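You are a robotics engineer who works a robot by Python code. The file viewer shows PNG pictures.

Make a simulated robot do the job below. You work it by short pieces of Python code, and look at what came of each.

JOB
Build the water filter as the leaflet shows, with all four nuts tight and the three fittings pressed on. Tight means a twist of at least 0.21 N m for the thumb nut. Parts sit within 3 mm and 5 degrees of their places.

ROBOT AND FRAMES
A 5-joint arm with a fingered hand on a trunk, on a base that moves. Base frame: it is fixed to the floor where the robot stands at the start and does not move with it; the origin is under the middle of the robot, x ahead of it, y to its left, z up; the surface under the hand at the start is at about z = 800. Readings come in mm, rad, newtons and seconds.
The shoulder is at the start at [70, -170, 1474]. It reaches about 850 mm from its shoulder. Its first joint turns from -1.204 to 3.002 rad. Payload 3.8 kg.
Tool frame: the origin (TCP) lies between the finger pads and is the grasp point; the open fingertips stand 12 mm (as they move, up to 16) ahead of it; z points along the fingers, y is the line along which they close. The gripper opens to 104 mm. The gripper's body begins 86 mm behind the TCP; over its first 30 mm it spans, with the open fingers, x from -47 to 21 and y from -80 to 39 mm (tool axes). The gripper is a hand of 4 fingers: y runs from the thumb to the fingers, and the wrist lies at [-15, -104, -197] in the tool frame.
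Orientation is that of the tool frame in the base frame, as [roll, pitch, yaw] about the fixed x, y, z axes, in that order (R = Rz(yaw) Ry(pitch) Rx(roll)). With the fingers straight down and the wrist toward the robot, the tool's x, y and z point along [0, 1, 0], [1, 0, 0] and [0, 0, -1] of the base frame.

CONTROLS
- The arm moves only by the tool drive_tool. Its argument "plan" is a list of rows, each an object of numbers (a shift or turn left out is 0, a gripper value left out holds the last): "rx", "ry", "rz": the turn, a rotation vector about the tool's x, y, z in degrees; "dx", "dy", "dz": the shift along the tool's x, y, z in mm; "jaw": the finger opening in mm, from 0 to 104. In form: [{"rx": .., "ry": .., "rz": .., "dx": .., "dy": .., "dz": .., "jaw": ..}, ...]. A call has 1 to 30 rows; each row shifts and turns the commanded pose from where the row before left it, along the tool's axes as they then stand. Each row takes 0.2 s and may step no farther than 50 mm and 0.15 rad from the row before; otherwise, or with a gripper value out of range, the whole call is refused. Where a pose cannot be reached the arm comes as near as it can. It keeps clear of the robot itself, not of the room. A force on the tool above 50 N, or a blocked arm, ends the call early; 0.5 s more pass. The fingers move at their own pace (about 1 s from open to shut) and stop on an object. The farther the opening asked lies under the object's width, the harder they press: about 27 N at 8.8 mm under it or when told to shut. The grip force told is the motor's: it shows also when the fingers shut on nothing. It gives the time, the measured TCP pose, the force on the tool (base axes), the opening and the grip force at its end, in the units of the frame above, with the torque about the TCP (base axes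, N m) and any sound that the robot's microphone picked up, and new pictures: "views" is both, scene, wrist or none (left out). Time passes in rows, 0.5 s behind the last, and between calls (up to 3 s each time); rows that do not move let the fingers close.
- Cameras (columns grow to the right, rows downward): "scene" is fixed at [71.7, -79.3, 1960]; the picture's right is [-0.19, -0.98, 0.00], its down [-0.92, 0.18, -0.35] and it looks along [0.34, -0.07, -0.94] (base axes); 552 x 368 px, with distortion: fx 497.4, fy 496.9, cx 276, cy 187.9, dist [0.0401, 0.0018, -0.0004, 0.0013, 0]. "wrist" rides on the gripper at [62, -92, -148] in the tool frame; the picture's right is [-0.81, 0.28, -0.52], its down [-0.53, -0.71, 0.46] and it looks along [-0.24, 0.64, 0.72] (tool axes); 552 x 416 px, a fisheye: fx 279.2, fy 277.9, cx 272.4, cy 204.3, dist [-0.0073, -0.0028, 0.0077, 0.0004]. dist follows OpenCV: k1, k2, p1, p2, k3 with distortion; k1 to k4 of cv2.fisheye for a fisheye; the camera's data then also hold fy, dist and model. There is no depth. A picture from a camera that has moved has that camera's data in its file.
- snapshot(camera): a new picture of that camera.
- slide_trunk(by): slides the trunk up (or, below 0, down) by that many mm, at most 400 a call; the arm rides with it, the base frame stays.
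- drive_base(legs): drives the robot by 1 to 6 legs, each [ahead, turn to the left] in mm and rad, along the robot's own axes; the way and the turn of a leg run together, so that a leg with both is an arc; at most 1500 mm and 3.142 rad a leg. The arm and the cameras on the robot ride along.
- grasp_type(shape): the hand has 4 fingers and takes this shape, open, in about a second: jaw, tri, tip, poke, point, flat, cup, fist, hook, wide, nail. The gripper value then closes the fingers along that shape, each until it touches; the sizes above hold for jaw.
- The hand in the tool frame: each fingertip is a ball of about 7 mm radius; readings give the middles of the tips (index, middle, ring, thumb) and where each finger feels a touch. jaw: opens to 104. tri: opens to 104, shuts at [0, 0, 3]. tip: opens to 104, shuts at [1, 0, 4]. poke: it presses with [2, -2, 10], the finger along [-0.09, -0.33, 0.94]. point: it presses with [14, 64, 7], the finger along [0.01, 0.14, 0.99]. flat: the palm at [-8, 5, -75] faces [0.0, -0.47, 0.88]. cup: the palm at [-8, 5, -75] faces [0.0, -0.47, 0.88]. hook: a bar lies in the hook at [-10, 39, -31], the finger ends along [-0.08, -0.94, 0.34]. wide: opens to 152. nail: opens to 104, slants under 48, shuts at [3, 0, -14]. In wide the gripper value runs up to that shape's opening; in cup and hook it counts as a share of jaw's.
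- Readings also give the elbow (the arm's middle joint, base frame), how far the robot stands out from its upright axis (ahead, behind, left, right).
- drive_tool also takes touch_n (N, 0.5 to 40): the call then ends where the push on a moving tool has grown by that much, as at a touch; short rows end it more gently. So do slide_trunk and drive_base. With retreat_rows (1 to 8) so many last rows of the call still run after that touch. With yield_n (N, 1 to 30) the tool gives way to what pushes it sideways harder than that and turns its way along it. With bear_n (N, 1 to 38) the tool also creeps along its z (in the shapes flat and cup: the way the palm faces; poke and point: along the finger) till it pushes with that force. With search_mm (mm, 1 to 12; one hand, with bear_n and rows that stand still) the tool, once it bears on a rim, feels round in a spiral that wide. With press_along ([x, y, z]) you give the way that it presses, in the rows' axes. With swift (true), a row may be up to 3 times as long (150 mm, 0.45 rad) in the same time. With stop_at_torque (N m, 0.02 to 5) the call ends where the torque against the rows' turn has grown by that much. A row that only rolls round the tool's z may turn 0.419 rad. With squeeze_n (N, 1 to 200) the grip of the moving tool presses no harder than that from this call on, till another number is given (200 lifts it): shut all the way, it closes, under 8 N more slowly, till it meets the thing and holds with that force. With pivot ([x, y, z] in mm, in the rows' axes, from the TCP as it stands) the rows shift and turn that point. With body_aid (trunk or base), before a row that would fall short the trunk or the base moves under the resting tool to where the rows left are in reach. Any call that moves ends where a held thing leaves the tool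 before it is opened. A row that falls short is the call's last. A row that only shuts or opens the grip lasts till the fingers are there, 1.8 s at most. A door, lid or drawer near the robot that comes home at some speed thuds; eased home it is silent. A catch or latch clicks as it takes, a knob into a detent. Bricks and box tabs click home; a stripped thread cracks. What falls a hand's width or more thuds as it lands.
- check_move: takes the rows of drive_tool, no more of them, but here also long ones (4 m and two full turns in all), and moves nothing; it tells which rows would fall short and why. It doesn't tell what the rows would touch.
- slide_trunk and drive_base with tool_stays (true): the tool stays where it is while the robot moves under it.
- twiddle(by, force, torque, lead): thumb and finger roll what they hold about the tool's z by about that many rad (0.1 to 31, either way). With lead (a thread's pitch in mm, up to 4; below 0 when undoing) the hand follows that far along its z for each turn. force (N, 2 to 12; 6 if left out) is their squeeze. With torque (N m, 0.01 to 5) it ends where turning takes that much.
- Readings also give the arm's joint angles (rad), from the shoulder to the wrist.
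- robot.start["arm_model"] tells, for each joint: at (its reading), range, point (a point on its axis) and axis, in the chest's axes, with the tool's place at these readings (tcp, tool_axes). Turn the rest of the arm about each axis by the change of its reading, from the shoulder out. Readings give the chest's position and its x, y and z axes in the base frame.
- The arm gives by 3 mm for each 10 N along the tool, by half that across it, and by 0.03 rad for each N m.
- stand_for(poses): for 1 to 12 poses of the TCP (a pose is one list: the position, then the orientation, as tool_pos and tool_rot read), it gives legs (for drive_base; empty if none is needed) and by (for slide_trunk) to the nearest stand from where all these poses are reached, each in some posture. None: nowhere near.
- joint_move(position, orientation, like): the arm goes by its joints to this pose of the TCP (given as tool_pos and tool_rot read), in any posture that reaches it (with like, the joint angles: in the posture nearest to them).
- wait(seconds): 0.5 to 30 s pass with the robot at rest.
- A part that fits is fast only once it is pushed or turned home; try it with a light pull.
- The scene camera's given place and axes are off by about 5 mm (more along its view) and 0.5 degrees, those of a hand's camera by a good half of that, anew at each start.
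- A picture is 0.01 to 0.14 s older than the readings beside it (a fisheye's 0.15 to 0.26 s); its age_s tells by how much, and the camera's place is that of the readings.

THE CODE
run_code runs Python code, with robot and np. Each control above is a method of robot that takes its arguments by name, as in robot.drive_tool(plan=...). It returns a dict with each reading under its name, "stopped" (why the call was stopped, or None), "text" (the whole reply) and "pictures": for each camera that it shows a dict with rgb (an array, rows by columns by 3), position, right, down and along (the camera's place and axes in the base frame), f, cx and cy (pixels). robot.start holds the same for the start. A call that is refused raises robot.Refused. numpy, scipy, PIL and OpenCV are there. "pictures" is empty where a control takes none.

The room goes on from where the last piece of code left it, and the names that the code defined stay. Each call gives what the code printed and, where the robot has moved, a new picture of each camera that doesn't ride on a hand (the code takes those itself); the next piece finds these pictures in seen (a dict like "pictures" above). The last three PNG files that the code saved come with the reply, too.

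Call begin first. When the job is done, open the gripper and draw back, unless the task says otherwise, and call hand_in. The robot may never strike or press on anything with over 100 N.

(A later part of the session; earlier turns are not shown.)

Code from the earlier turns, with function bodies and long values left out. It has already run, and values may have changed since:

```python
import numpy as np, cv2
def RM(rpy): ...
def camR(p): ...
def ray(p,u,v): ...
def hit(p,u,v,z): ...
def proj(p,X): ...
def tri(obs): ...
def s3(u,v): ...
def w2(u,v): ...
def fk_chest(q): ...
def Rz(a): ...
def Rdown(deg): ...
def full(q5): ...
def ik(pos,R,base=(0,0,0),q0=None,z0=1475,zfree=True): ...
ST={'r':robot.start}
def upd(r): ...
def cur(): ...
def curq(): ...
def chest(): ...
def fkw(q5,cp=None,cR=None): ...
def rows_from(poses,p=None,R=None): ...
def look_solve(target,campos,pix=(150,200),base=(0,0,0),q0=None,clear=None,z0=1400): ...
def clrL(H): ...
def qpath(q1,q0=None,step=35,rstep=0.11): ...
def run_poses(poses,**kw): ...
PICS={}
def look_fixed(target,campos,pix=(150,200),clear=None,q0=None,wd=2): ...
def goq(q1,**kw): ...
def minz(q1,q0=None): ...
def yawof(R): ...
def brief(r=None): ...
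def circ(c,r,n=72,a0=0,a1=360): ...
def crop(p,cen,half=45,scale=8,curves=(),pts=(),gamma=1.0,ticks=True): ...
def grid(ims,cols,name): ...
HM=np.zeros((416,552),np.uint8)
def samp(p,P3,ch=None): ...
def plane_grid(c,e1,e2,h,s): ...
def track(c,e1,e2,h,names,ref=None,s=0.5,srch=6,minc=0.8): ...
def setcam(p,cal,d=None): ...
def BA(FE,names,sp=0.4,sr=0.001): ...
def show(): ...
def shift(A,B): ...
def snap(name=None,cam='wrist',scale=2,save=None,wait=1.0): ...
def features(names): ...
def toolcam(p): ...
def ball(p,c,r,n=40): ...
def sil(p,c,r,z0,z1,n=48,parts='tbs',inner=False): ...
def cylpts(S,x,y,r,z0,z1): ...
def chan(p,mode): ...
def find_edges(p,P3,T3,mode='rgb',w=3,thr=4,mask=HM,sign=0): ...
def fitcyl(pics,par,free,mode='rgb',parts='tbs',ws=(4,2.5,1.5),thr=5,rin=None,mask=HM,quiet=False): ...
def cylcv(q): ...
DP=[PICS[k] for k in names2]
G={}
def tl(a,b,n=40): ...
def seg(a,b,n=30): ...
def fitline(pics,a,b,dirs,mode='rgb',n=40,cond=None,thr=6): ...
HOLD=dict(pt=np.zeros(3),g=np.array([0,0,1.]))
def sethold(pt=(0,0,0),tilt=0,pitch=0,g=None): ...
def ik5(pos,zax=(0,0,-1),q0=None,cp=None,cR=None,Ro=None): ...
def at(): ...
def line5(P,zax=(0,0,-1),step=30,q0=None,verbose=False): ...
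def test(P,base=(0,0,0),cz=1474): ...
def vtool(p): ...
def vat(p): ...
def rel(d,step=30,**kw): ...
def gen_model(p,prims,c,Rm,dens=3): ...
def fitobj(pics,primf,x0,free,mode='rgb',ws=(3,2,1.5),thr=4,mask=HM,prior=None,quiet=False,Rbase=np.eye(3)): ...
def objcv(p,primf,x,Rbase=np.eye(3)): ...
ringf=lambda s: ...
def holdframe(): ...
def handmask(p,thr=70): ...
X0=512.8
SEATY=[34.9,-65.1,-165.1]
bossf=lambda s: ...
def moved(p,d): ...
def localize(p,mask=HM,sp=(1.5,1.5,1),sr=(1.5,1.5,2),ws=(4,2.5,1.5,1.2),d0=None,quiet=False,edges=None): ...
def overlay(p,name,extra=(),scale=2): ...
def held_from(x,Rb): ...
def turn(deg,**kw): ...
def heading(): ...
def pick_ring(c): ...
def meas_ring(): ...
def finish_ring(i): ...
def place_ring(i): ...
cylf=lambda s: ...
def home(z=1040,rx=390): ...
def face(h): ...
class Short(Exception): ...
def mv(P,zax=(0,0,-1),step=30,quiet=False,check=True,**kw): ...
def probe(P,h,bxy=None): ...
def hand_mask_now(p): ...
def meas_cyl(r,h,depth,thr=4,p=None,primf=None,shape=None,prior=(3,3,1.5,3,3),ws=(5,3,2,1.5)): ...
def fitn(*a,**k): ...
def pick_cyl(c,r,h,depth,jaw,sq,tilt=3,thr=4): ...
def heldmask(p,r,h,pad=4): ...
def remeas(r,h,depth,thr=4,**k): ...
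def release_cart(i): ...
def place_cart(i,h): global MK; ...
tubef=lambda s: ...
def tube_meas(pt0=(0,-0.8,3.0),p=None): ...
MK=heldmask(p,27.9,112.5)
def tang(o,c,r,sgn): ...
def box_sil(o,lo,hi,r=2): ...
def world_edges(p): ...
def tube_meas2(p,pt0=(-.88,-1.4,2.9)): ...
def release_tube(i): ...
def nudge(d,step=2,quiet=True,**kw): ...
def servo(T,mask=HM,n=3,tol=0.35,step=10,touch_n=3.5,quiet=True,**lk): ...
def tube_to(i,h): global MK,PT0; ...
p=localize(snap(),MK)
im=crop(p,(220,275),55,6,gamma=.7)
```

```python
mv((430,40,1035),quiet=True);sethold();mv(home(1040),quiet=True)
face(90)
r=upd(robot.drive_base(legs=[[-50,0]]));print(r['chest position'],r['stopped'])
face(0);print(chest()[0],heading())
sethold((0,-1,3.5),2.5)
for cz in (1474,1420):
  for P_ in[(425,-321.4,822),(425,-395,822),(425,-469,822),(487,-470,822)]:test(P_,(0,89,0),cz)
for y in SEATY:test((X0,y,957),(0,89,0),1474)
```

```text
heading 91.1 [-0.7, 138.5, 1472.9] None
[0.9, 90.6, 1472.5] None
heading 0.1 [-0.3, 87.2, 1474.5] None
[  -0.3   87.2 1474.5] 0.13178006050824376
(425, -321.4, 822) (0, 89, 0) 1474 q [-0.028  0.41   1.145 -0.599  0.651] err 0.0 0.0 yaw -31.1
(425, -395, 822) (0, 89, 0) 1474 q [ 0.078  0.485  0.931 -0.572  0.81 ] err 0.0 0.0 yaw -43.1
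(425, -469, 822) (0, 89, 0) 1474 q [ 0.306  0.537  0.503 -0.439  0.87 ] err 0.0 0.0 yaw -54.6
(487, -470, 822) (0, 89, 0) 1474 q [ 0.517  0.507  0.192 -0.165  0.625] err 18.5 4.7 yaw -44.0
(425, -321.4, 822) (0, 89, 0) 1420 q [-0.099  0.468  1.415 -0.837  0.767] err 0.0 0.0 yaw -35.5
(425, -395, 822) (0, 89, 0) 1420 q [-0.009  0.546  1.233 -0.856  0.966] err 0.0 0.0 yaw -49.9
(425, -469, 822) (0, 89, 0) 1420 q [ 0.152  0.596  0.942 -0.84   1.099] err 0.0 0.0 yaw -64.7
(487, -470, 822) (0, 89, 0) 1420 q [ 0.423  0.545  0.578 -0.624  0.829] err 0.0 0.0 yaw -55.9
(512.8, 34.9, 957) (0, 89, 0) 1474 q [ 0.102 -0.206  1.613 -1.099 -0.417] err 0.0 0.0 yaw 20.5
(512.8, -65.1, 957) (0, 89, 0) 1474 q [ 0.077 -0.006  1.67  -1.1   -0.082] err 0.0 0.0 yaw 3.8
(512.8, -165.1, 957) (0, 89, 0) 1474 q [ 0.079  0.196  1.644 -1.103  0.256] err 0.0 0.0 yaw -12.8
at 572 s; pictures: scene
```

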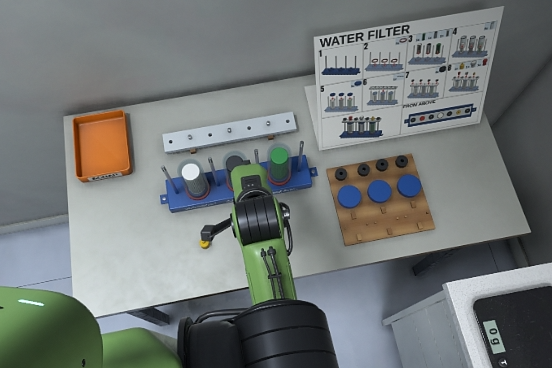

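```python
capf=lambda s:[('cyl',27.5,-7,7,'tnbs')]
def pick_cap(c):
    sethold((0,-1,3.5),2.5)
    upd(robot.drive_tool(plan=[dict(jaw=72)]))
    mv((c[0],c[1],890),quiet=True);mv((c[0],c[1],842),step=15,touch_n=4,quiet=True)
    p=snap('last');x,n,med=fitn([p],capf,[c[0],c[1],821,0,0,0],[0,1],ws=(4,3,2,1.5));v=vat(p);print(v)
    assert np.hypot(*(x[:2]-c[:2]))<5 and n>45 and med<.4
    rr=rel([x[0]-v[0],x[1]-v[1],837-v[2]],step=6,quiet=True)
    rr=rel([0,0,-15.5],step=4,touch_n=4);assert not rr['stopped']
    p=snap('last',wait=.5);x,n,med=fitn([p],capf,[c[0],c[1],821,0,0,0],[0,1],mask=hand_mask_now(p));print(vat(p))
    assert np.hypot(*(x[:2]-vat(p)[:2]))<4 and n>35
    upd(robot.drive_tool(plan=[dict(jaw=0)],squeeze_n=8));upd(robot.wait(seconds=.7));brief()
    assert ST['r']['opening']>30
    rel([0,0,16],step=4,quiet=True);rel([0,0,50],step=15,quiet=True)
def meas_cap():
    p=snap();tc=toolcam(p);sethold((0,-1.5,4),2.5);Rb=holdframe()
    x,n,med=fitn([tc],capf,np.r_[0,-1.5,4,0,0,0],range(5),mask=hand_mask_now(p),Rbase=Rb,ws=(4,3,2,1.5,1),prior=[2,2,1,3,3])
    held_from(x,Rb);return crop(tc,(260,260),55,6,objcv(tc,capf,x,Rb))
mv((400,-200,1000),quiet=True)
pick_cap(G['cap1'])
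mv((390,-170,900));meas_cap().save('a.png');brief()
```

```text
[ 425.45  -319.849  821.       0.       0.       0.   ] n 83 med 0.28
[ 425.271 -320.245  841.928]
t 580.8 pos [426.6, -321.1, 825.2] z [-0.026 -0.039 -0.999] yaw -31.0 F [-0.3, -0.3, -0.5] M [0.02, 0.02, -0.02] op 71.5 gf 0.1 q [-0.03   0.412  1.148 -0.6    0.649] cz 1473.0 
[ 426.326 -321.811  821.       0.       0.       0.   ] n 70 med 0.31
[ 426.777 -322.765  820.677]
t 583.3 pos [426.0, -320.0, 825.5] z [-0.023 -0.038 -0.999] yaw -30.9 F [0.6, -0.2, -0.5] M [0.0, -0.02, -0.02] op 47.8 gf 8.3 q [-0.03   0.41   1.148 -0.6    0.649] cz 1473.0 
   | mean force: [-0.01, -0.21, 0.31]
   | touch: [[6.8, 26.5, 3.6], [-6.6, 26.7, 3.7], -, [0.1, -28.2, 3.6]]
t 587.6 pos [391.8, -169.9, 903.9] z [-0.008 -0.041 -0.999] yaw -11.6 F [-0.4, -1.0, -0.7] M [-0.02, -0.01, 0.01] op 47.9 gf 8.0 q [-0.284  0.251  1.799 -0.899  0.337] cz 1472.7 
   | touch: [[7.1, 26.8, 3.8], [-7.3, 26.5, 5.0], -, [-0.3, -28.7, 2.8]]
[ 0.576 -0.528  3.6   -2.423 -1.721  0.   ] n 57 med 0.14
{'pt': array([ 0.576, -0.528,  3.6  ]), 'g': array([0.001, 0.03 , 1.   ])}
t 588.6 pos [391.9, -168.6, 905.2] z [-0.01  -0.041 -0.999] yaw -11.5 F [0.9, 0.0, -0.5] M [-0.01, 0.02, 0.0] op 47.9 gf 7.9 q [-0.284  0.25   1.798 -0.899  0.335] cz 1472.7 
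   | mean force: [0.1, 0.25, -0.36]
   | touch: [[7.3, 27.3, 4.0], [-7.3, 25.8, 4.1], -, [0.1, -28.4, 3.6]]
at 589 s; pictures: scene, a.png
```

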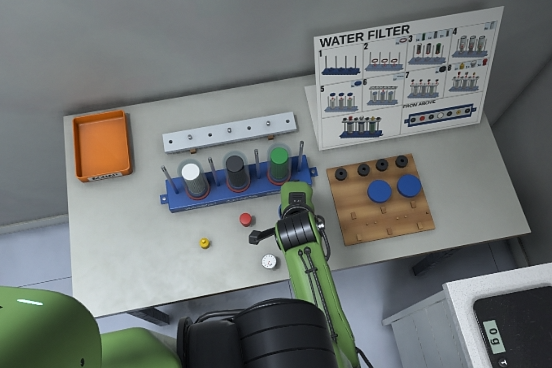

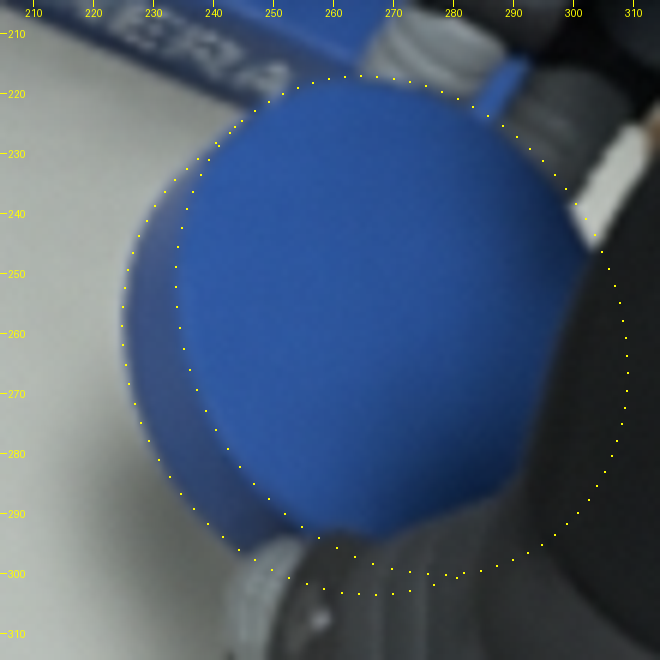

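```python
capf2=lambda s:[('cyl',s[0],-s[1]/2,s[1]/2,'tnbs')]
for k in('cap1','cap2','cap3'):
    xc=fitobj(DP+[PICS[k_] for k_ in('r3a','r3b')][:0],capf2,np.r_[G[k][:2],821,0,0,27.6,13],[0,1,2,5,6],ws=(2,1.5,1.2))
pl=PICS['last'];p=snap()
x0=fitobj([pl],capf2,np.r_[G['cap1'][:2],xc[2],0,0,xc[5:]],range(5),mask=hand_mask_now(pl),prior=[3,3,3,3,3])
tc=toolcam(p);sethold((0,-1,4),2.5);Rb=holdframe()
x=fitobj([tc],capf2,np.r_[0,-1,3.5,0,0,xc[5:]],range(5),mask=hand_mask_now(p),Rbase=Rb,ws=(3,2,1.5,1),prior=[2,2,1,3,3])
grid([crop(pl,(260,260),55,6,objcv(pl,capf2,x0),gamma=.7),crop(tc,(260,260),55,6,objcv(tc,capf2,x,Rb),gamma=.7),crop(PICS['d6'],np.r_[G['cap1'][:2],820],55,6,gamma=.5),crop(PICS['d5'],np.r_[G['nut1'][:2],820],30,11,gamma=.5)],2,'a.png')
```

```text
[ 424.827 -320.996  821.326    0.       0.      27.781   12.905] n 1179 med 0.25
[ 425.021 -394.986  821.207    0.       0.      27.837   12.588] n 1023 med 0.18
[ 425.062 -469.055  821.171    0.       0.      27.925   12.493] n 950 med 0.16
[ 425.814 -321.716  822.02    -0.23     0.536   27.925   12.493] n 75 med 0.07
[ 0.052 -1.338  2.75  -0.436  0.818 27.925 12.493] n 58 med 0.12
at 590 s; pictures: scene, a.png
```

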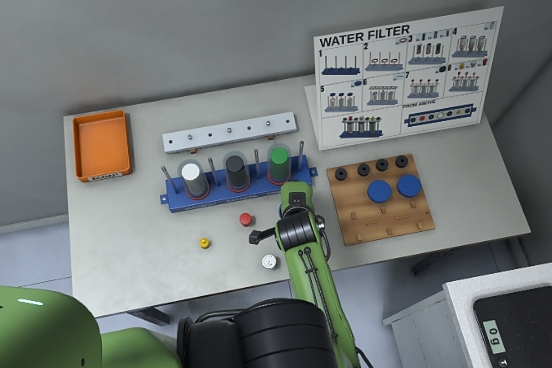

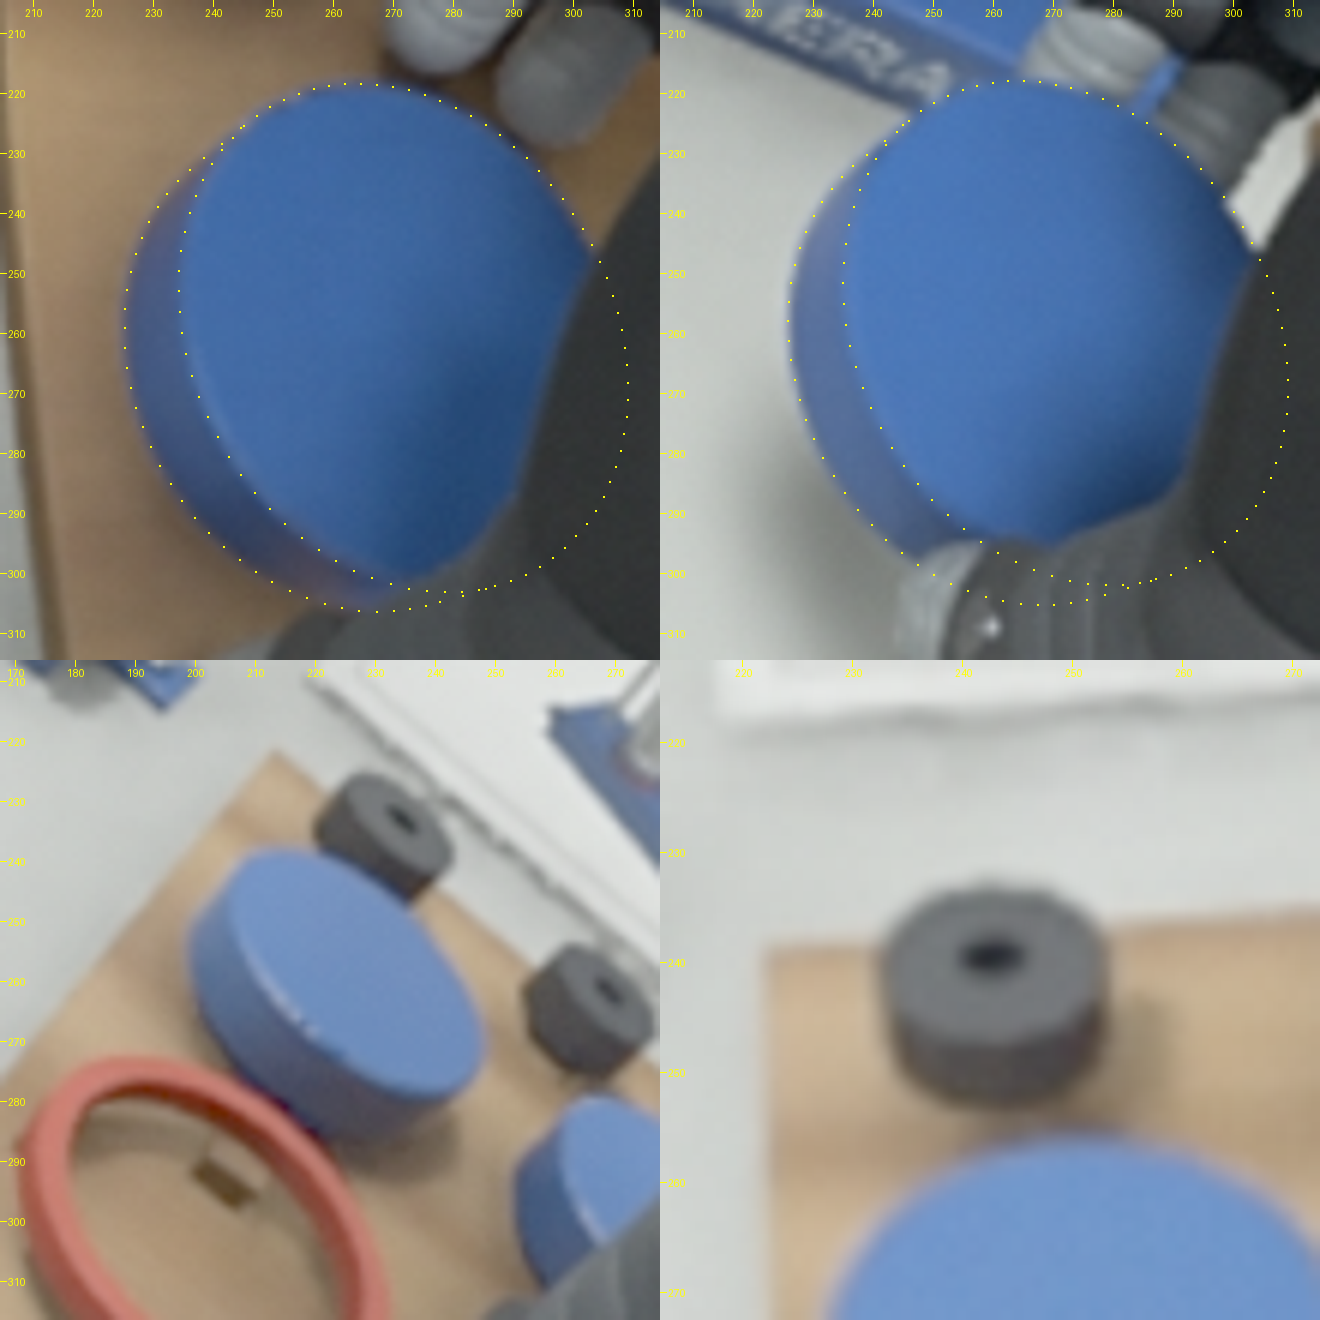

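```python
capf=lambda s:[('cyl',27.9,-6.25,6.25,'tnbs')]
def meas_cap():
    p=snap();tc=toolcam(p);sethold((0,-1.2,3.2),2.5);Rb=holdframe()
    x,n,med=fitn([tc],capf,np.r_[0,-1.2,3.2,0,0,0],range(5),mask=hand_mask_now(p),Rbase=Rb,ws=(4,3,2,1.5,1),prior=[1,1,.6,2,2])
    held_from(x,Rb);return crop(tc,(260,260),55,6,objcv(tc,capf,x,Rb))
tubetop=lambda s:[('cyl',27.9,-60,0,'tns'),('hole',25,-60,0,'f')]
def capmask(p):
    g=HOLD['g'];pt=HOLD['pt'].copy();sethold(pt+g*8,g=g);m=heldmask(p,28,16);sethold(pt,g=g);return m
def place_cap(i):
    global MK
    y=SEATY[i]
    mv((420,y,985),quiet=True);im=meas_cap()
    mv((455,y,975),quiet=True)
    p=snap();MK=capmask(p);p=localize(p,MK)
    xt,n,med=fitn([p],tubetop,[X0,y,948.5,0,0,0],[0,1],thr=1.5,mask=MK,ws=(2,1.5))
    T=(np.array([X0,y])+np.clip(xt[:2],[X0-1.2,y-1.2],[X0+1.2,y+1.2]))/2;print('target',T)
    im2=crop(p,xt[:3],55,6,objcv(p,tubetop,xt))
    r=mv((T[0],T[1],972),step=12,touch_n=3.5,quiet=True);assert not r['stopped']
    p=servo((T[0],T[1],965),MK,n=3,step=3,tol=.45)
    r=nudge([0,0,-13],step=1.2,touch_n=4,quiet=False)
    p=localize(snap(),MK);brief()
    grid([im,im2,crop(p,(250,260),55,6)],3,'a.png')
    return vat(p)
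def release_cap(i):
    upd(robot.drive_tool(plan=[dict(jaw=72)]))
    rel([0,0,25],step=7,touch_n=4,quiet=True);rel([0,0,45],step=20,quiet=True)
    p=localize(snap('last'))
    x,n,med=fitn([p],capf,[X0,SEATY[i],955.5,0,0,0],range(5),prior=[2,2,2,4,4],ws=(3,2,1.5))
    return crop(p,x[:3],60,5,objcv(p,capf,x))
held_from(x,Rb)
v=place_cap(2)
```

```text
{'pt': array([ 0.052, -1.338,  2.75 ]), 'g': array([ 0.036, -0.014,  0.999])}
[ 0.71  -1.305  3.24   0.74   0.608  0.   ] n 55 med 0.14
{'pt': array([ 0.71 , -1.305,  3.24 ]), 'g': array([ 0.057, -0.011,  0.998])}
loc d [-0.234  0.61   0.173 -0.348  1.173 -0.638] n 408 inl 369 med 0.1 | held at [ 455.197 -164.552  974.376] tilt [0.314 0.3  ]
[ 513.367 -165.831  948.5      0.       0.       0.   ] n 68 med 0.26
target [ 513.083 -165.465]
loc d [-0.57   0.257 -0.557  0.424 -0.339 -2.27 ] n 375 inl 308 med 0.18 | held at [ 513.215 -165.088  971.026] tilt [-0.075 -0.097]
loc d [-0.907  0.968  0.608  1.47   0.076 -1.769] n 372 inl 301 med 0.18 | held at [ 513.168 -165.716  965.418] tilt [-0.051 -0.082]
t 601.4 pos [513.7, -166.2, 959.7] z [-0.004 -0.056 -0.998] yaw -11.8 F [0.6, 0.8, 1.6] M [0.0, 0.04, 0.0] op 48.5 gf 8.3 q [ 0.075  0.201  1.644 -1.091  0.239] cz 1472.8 STOP: stopped in row 11: the force on the tool changed by as much as was asked; the commanded pose now lies on the row's line, as far along as the tool got
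   | touch: [[7.0, 27.1, 4.5], [-7.5, 25.8, 4.3], -, [0.2, -27.9, 2.8]]
   | stopped in row 11: the force on the tool changed by as much as was asked; the commanded pose now lies on the row's line, as far along as the tool got
loc d [-0.227  1.456 -0.386  0.918 -0.001 -0.506] n 370 inl 299 med 0.19 | held at [ 513.417 -165.655  955.774] tilt [-0.151  0.063]
t 602.4 pos [513.7, -166.3, 959.6] z [-0.004 -0.056 -0.998] yaw -11.8 F [-0.5, -0.3, 2.1] M [0.02, 0.08, 0.02] op 48.5 gf 7.5 q [ 0.075  0.201  1.644 -1.091  0.239] cz 1472.8 
   | mean force: [-0.16, 0.24, 1.35]
   | touch: [[7.0, 27.6, 4.6], [-5.6, 25.7, 4.3], -, [0.0, -27.7, 3.3]]
at 602 s; pictures: scene, a.png
```

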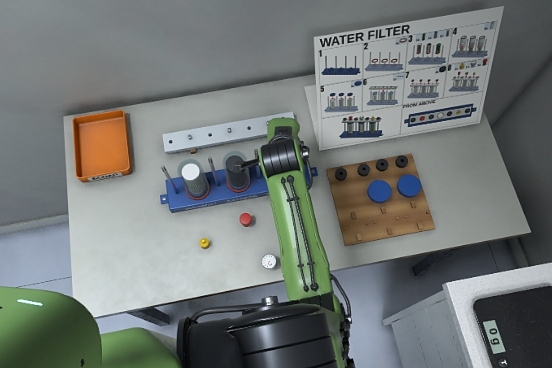

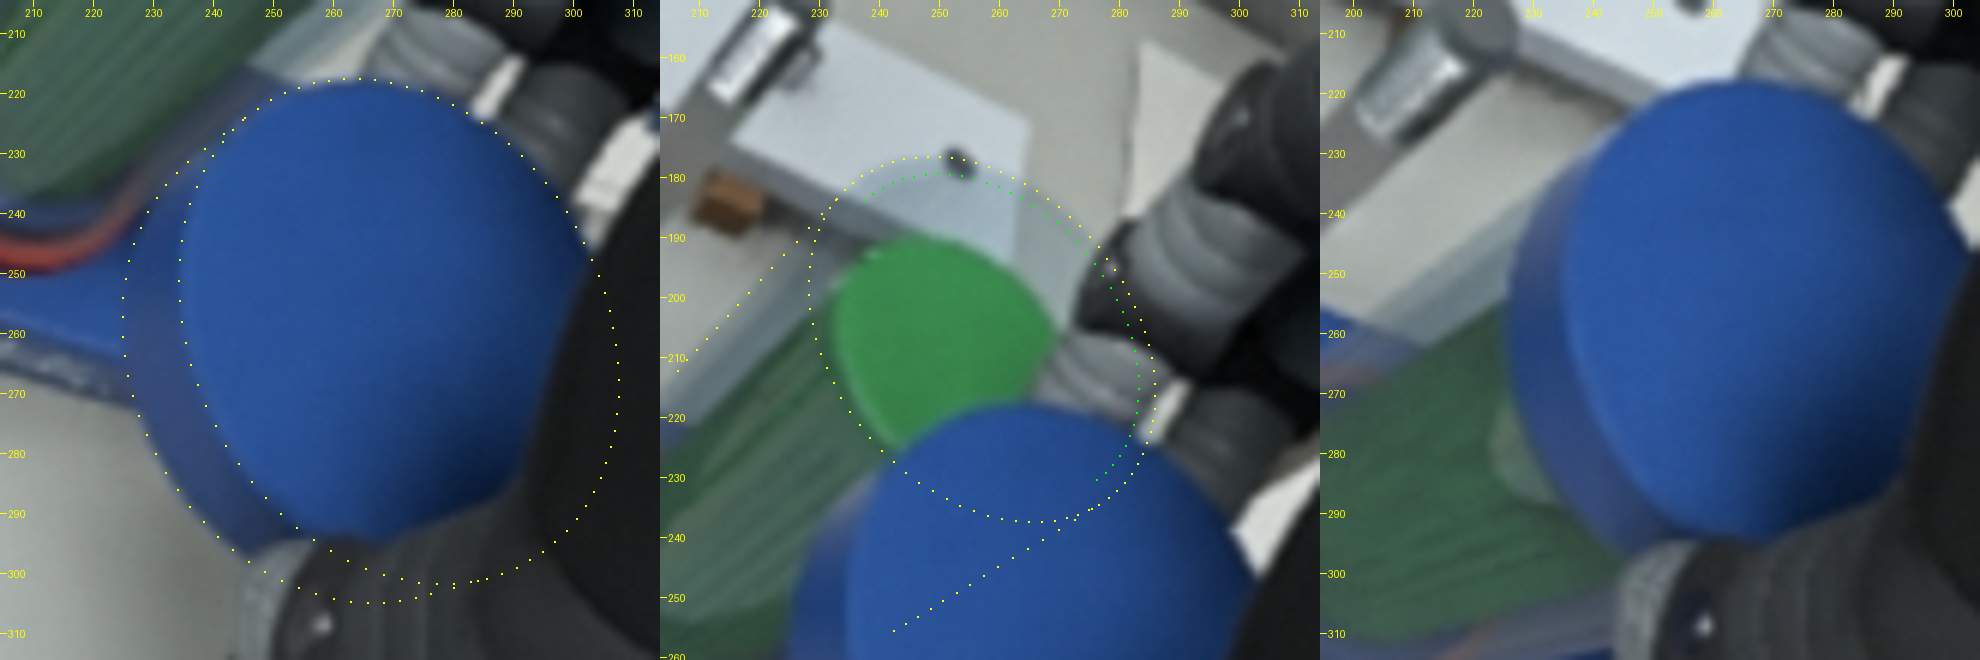

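```python
def place_cap(i):
    global MK
    y=SEATY[i]
    mv((410,y,985),quiet=True)
    mv((452,y,975),quiet=True)
    p=snap();MK=capmask(p);p=localize(p,MK)
    xt,n,med=fitn([p],tubetop,[X0,y,948.5,0,0,0],[0,1],thr=1.5,mask=MK,ws=(2,1.5))
    T=(np.array([X0,y])+np.clip(xt[:2],[X0-1.2,y-1.2],[X0+1.2,y+1.2]))/2;print('target',T)
    r=mv((T[0],T[1],972),step=12,touch_n=3.5,quiet=True);assert not r['stopped']
    p=servo((T[0],T[1],965),MK,n=3,step=3,tol=.45)
    r=nudge([0,0,-13],step=1.2,touch_n=4,quiet=False)
    p=localize(snap(),MK);brief()
    return vat(p),crop(p,(250,260),55,6)
im0=release_cap(2)
mv((420,-170,1030),quiet=True);mv((400,-260,960),quiet=True)
pick_cap(G['cap2'])
mv((390,-170,900),quiet=True);im1=meas_cap()
v,im2=place_cap(1)
grid([im0,im1,im2],3,'a.png')
```

```text
loc d [ 0.898  0.219  1.009  1.147  3.625 -0.515] n 396 inl 279 med 0.18 | held at [ 513.872 -165.862 1025.9  ] tilt [-0.094 -0.03 ]
[ 513.268 -165.907  957.695   -0.05     0.979    0.   ] n 116 med 0.16
[ 424.04  -395.789  821.       0.       0.       0.   ] n 83 med 0.12
[ 424.432 -396.714  842.256]
t 618.3 pos [424.5, -395.7, 824.9] z [-0.032 -0.033 -0.999] yaw -43.0 F [-0.9, 0.1, -0.3] M [-0.03, 0.01, 0.0] op 72.5 gf 0.0 q [ 0.068  0.489  0.942 -0.578  0.815] cz 1472.8 
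[ 426.247 -395.744  821.       0.       0.       0.   ] n 72 med 0.14
[ 425.705 -395.804  821.579]
t 621.2 pos [424.4, -395.8, 824.8] z [-0.032 -0.033 -0.999] yaw -43.0 F [0.0, -0.1, 0.4] M [-0.02, -0.01, 0.0] op 47.7 gf 8.4 q [ 0.068  0.489  0.942 -0.578  0.815] cz 1472.8 
   | mean force: [0.19, -0.04, 0.47]
   | touch: [[8.4, 25.6, 4.6], [-8.0, 25.0, 4.0], -, [-0.1, -28.9, 3.4]]
[ 1.588 -1.384  3.187  1.167  0.937  0.   ] n 59 med 0.11
{'pt': array([ 1.588, -1.384,  3.187]), 'g': array([ 0.064, -0.016,  0.998])}
loc d [-0.63   0.792 -0.353 -0.099  1.644  0.504] n 317 inl 291 med 0.12 | held at [450.854 -64.542 975.18 ] tilt [-0.137  0.046]
[513.886 -65.78  948.5     0.      0.      0.   ] n 47 med 0.2
target [513.343 -65.44 ]
loc d [ 0.241  0.246 -0.328 -0.14   0.921 -0.462] n 363 inl 308 med 0.15 | held at [512.431 -65.562 971.757] tilt [-0.11  -0.067]
loc d [-0.388  0.3   -0.662 -0.843 -0.197 -0.347] n 365 inl 311 med 0.15 | held at [513.562 -65.917 965.677] tilt [-0.155 -0.095]
loc d [-1.089  1.129  0.338  0.393 -0.435 -0.087] n 366 inl 315 med 0.14 | held at [513.797 -64.987 964.417] tilt [-0.153 -0.04 ]
loc d [-0.325  1.172  1.605  1.596  1.48  -1.093] n 367 inl 317 med 0.14 | held at [512.969 -65.146 964.818] tilt [-0.085 -0.049]
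t 641.6 pos [514.5, -66.2, 959.5] z [ 0.019 -0.06  -0.998] yaw 5.2 F [-0.2, -0.1, 1.2] M [0.01, 0.07, 0.02] op 47.8 gf 7.6 q [ 0.07  -0.002  1.674 -1.082 -0.108] cz 1473.4 STOP: stopped in row 11: the force on the tool changed by as much as was asked; the commanded pose now lies on the row's line, as far along as the tool got
   | touch: [[8.2, 26.2, 3.8], [-8.3, 25.0, 3.3], -, [0.6, -29.3, 2.7]]
   | stopped in row 11: the force on the tool changed by as much as was asked; the commanded pose now lies on the row's line, as far along as the tool got
loc d [-0.904  1.483  0.879 -1.889  0.258  0.046] n 364 inl 317 med 0.13 | held at [512.873 -65.186 955.961] tilt [-0.204 -0.036]
t 642.6 pos [514.3, -66.1, 959.2] z [ 0.019 -0.06  -0.998] yaw 5.2 F [0.6, -0.3, 1.2] M [-0.01, 0.07, 0.01] op 47.9 gf 8.0 q [ 0.07  -0.003  1.674 -1.08  -0.11 ] cz 1473.4 
   | mean force: [0.14, -0.12, 1.58]
   | touch: [[8.3, 26.3, 3.4], [-8.4, 25.1, 3.4], -, [1.8, -29.2, 2.5]]
at 643 s; pictures: scene, a.png
```

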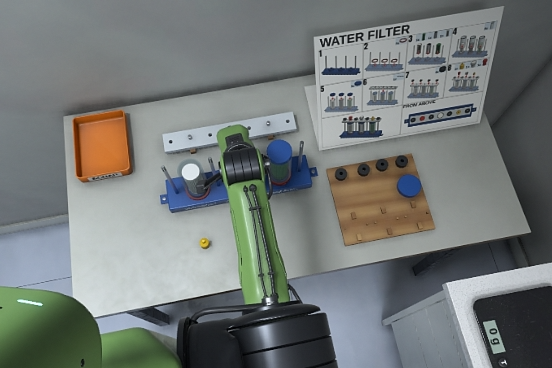

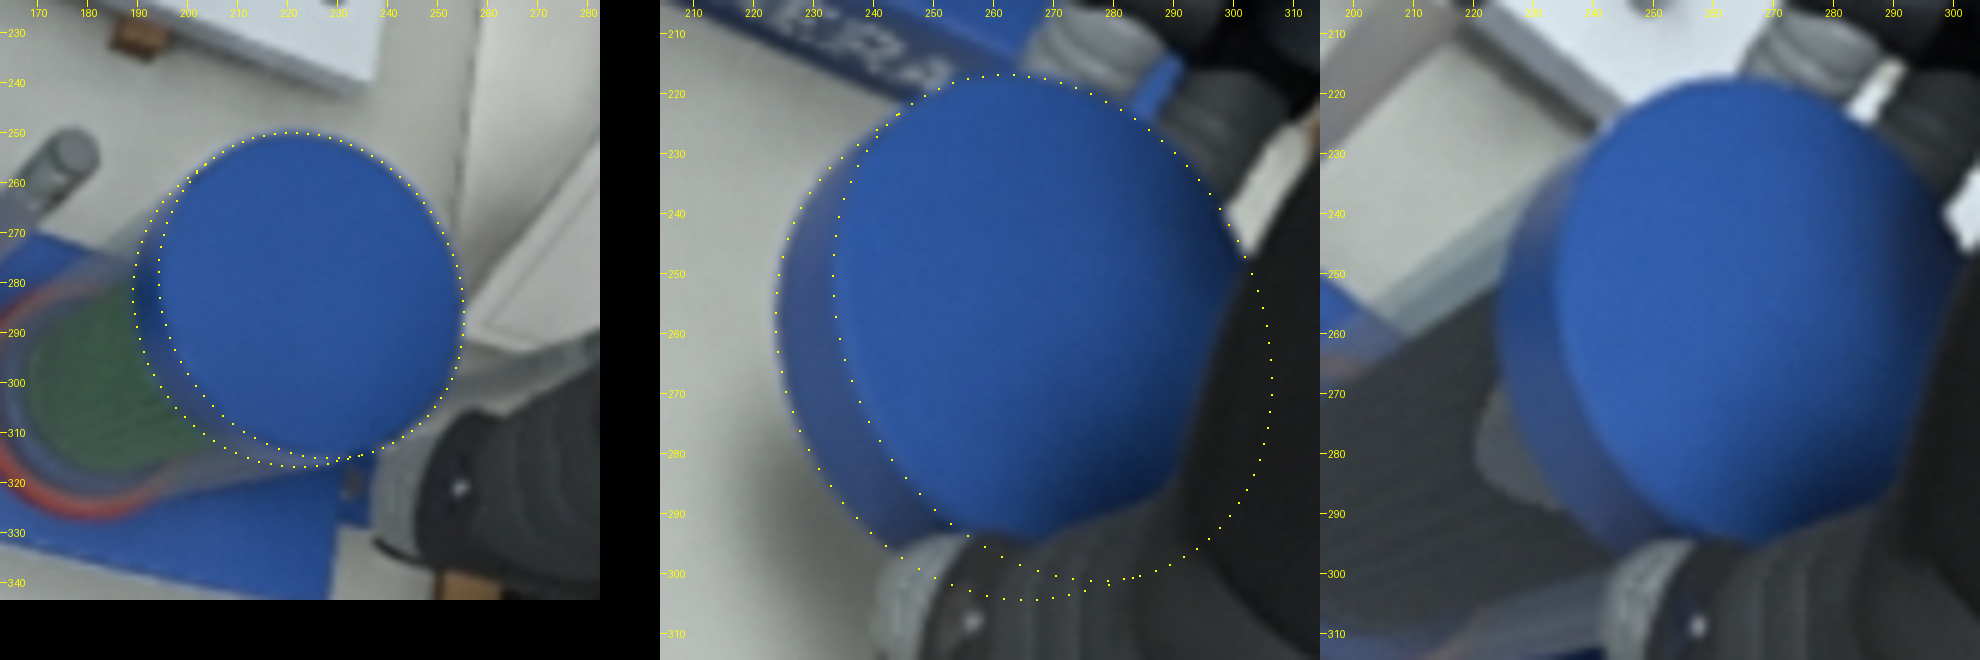

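```python
assert v[2]<957
im0=release_cap(1)
mv((420,-100,1030),quiet=True);mv((400,-280,990),quiet=True)
upd(robot.slide_trunk(by=-40))
pick_cap(G['cap3'])
mv((390,-300,900),quiet=True)
upd(robot.slide_trunk(by=40))
mv((390,-170,900),quiet=True);im1=meas_cap()
mv(home(990),quiet=True);face(14)
v,im2=place_cap(0)
grid([im0,im1,im2],3,'a.png')
```

```text
loc d [-0.81   0.844 -0.208  0.361  1.624  0.447] n 434 inl 375 med 0.13 | held at [ 513.164  -65.333 1025.344] tilt [ 0.022 -0.014]
[512.695 -65.403 955.851  -0.411   0.565   0.   ] n 118 med 0.16
[ 424.806 -467.649  821.       0.       0.       0.   ] n 82 med 0.23
[ 424.606 -467.652  841.121]
t 659.7 pos [425.4, -468.4, 826.9] z [-0.038 -0.02  -0.999] yaw -61.9 F [0.5, -0.1, 0.2] M [-0.01, 0.03, 0.02] op 72.9 gf 0.0 q [ 0.157  0.586  0.887 -0.763  1.059] cz 1433.6 
[ 424.607 -469.125  821.       0.       0.       0.   ] n 69 med 0.13
[ 425.107 -469.324  821.298]
t 662.4 pos [425.6, -468.4, 827.3] z [-0.035 -0.022 -0.999] yaw -62.0 F [0.0, 0.5, 0.4] M [-0.03, -0.01, -0.02] op 48.3 gf 8.1 q [ 0.157  0.586  0.888 -0.764  1.061] cz 1433.6 
   | mean force: [-0.04, -0.29, 0.04]
   | touch: [[7.8, 25.1, 3.4], [-6.7, 24.2, 4.0], -, [0.5, -29.1, 3.7]]
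[ 0.449 -2.696  3.746 -0.522  0.925  0.   ] n 59 med 0.12
{'pt': array([ 0.449, -2.696,  3.746]), 'g': array([ 0.035, -0.016,  0.999])}
heading 14.1 [0.0, 87.4, 1472.9] None
loc d [-1.271  1.345 -0.26   0.236  1.96  -0.246] n 311 inl 261 med 0.18 | held at [450.744  35.227 973.684] tilt [-0.279  0.128]
[508.649  34.996 948.5     0.      0.      0.   ] n 26 med 0.26
target [512.2    34.948]
loc d [ 0.089  0.539 -0.615 -2.373  0.617 -0.192] n 282 inl 227 med 0.16 | held at [511.535  35.475 973.995] tilt [ 0.175 -0.04 ]
loc d [-0.826  0.785  0.15  -0.676  0.074 -2.011] n 272 inl 213 med 0.14 | held at [512.336  35.068 964.137] tilt [-0.238 -0.102]
t 683.5 pos [515.9, 34.4, 962.3] z [ 0.018 -0.032 -0.999] yaw 13.1 F [0.0, 0.2, 1.9] M [-0.01, 0.04, 0.02] op 48.5 gf 8.3 q [-0.01   0.047  1.773 -1.107  0.019] cz 1473.4 STOP: stopped in row 9: the force on the tool changed by as much as was asked; the commanded pose now lies on the row's line, as far along as the tool got
   | touch: [[7.7, 25.6, 3.6], [-6.6, 24.4, 4.0], -, [1.0, -28.9, 2.9]]
   | stopped in row 9: the force on the tool changed by as much as was asked; the commanded pose now lies on the row's line, as far along as the tool got
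loc d [-0.819  1.422 -1.221 -0.636  0.975 -0.434] n 271 inl 214 med 0.16 | held at [512.153  35.816 957.085] tilt [-0.27  -0.065]
t 684.5 pos [515.2, 36.0, 961.9] z [ 0.018 -0.029 -0.999] yaw 13.3 F [-0.5, 0.2, 0.7] M [-0.05, 0.06, -0.02] op 48.0 gf 7.5 q [-0.009  0.044  1.773 -1.107  0.017] cz 1473.4 
   | mean force: [-0.05, -0.1, 1.01]
   | touch: [[8.8, 25.5, 4.6], [-6.9, 25.0, 4.4], -, [0.5, -28.5, 3.2]]
at 685 s; pictures: scene, a.png
```

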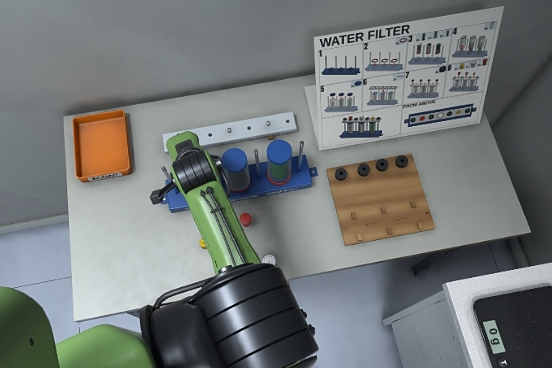

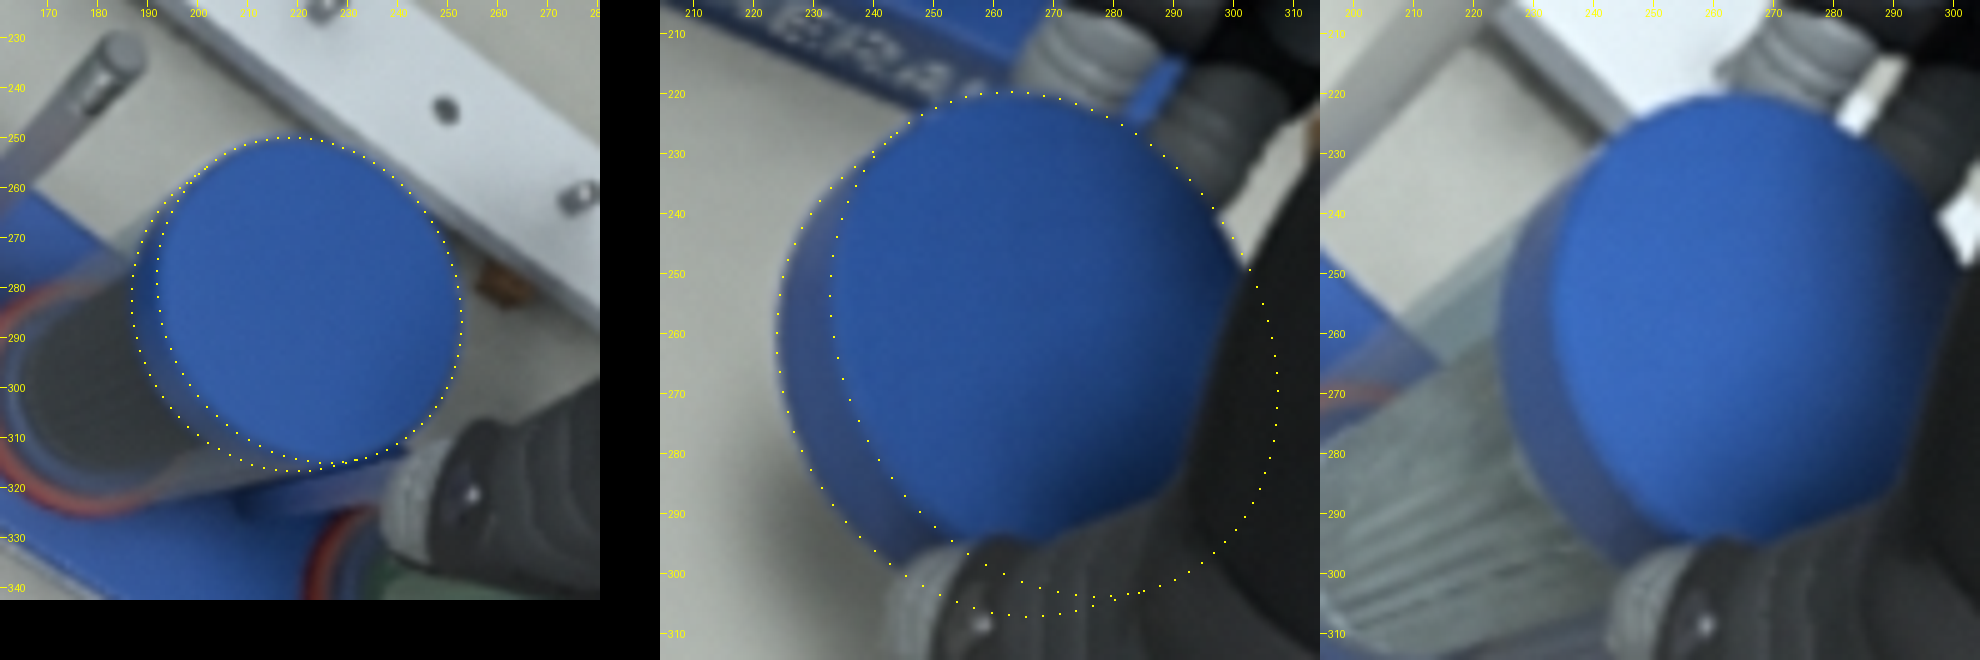

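```python
r=nudge([.5,-.6,-2.5],step=.6,touch_n=4,quiet=False)
p=localize(snap(),MK);brief()
im0=release_cap(0)
sethold()
mv((430,30,1030),quiet=True);face(0)
mv((380,-70,960),zax=(0.5,0,-.85));p1=localize(snap('k1'))
mv((380,-170,960),zax=(0.6,0.15,-.8));p2=localize(snap('k2'))
for y in SEATY: x=fitobj([p1,p2,localize(PICS['last'],quiet=True)],capf,[X0,y,955.5,0,0,0],range(5),prior=[3,3,3,5,5])
crop(p1,(200,170),(150,130),5).save('a.png');crop(p2,(170,170),(150,130),5).save('b.png')
```

```text
t 685.9 pos [515.8, 36.1, 961.6] z [ 0.02  -0.028 -0.999] yaw 13.3 F [-1.0, -0.2, 2.6] M [-0.01, 0.05, 0.04] op 47.8 gf 7.7 q [-0.007  0.045  1.768 -1.103  0.019] cz 1473.4 
   | touch: [[9.6, 25.9, 4.1], [-6.1, 25.1, 4.5], -, [0.1, -28.2, 3.7]]
loc d [-0.932  0.363 -0.675 -1.675 -0.072 -1.51 ] n 270 inl 206 med 0.18 | held at [512.757  35.78  956.544] tilt [-0.258 -0.052]
t 686.9 pos [515.9, 36.1, 961.5] z [ 0.02  -0.028 -0.999] yaw 13.3 F [-0.4, -0.9, 4.2] M [-0.04, 0.08, 0.04] op 48.2 gf 7.5 q [-0.007  0.045  1.768 -1.103  0.017] cz 1473.4 
   | mean force: [-0.71, -0.4, 4.16]
   | touch: [[9.0, 26.2, 4.3], [-6.9, 24.9, 4.3], -, [1.0, -29.1, 2.3]]
loc d [-0.68   0.886 -1.301 -1.02   1.197 -0.415] n 357 inl 288 med 0.14 | held at [ 512.911   35.096 1023.049] tilt [0.074 0.168]
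[513.711  35.73  956.045  -0.819   1.539   0.   ] n 111 med 0.18
heading 0.2 [0.4, 89.7, 1473.4] None
t 696.7 pos [380.3, -68.5, 961.4] z [ 0.508  0.003 -0.861] yaw 0.7 F [0.0, 0.6, 0.1] M [-0.01, 0.0, 0.04] op 74.7 gf 0.0 q [-0.548  0.023  1.902 -0.176  0.016] cz 1473.4 
loc d [-0.713  1.204  0.227  0.603 -0.668  0.874] n 368 inl 337 med 0.16 | held at [379.311 -70.091 960.169] tilt [29.04   0.082]
t 699.1 pos [378.5, -173.1, 959.0] z [ 0.595  0.151 -0.79 ] yaw 1.0 F [0.3, 0.3, 0.6] M [0.03, -0.02, 0.03] op 74.7 gf 0.2 q [-0.555  0.429  1.703  0.175  0.494] cz 1473.4 
loc d [-0.527  1.328 -0.378  1.307 -1.407 -0.959] n 441 inl 412 med 0.17 | held at [ 378.563 -171.808  959.207] tilt [34.101  8.657]
[513.901  35.744 955.882   0.281  -1.147   0.   ] n 358 med 0.24
[513.228 -65.247 955.793   0.066  -1.16    0.   ] n 280 med 0.22
[ 513.795 -166.212  955.741    0.019   -1.281    0.   ] n 226 med 0.24
at 700 s; pictures: scene, a.png, b.png
```

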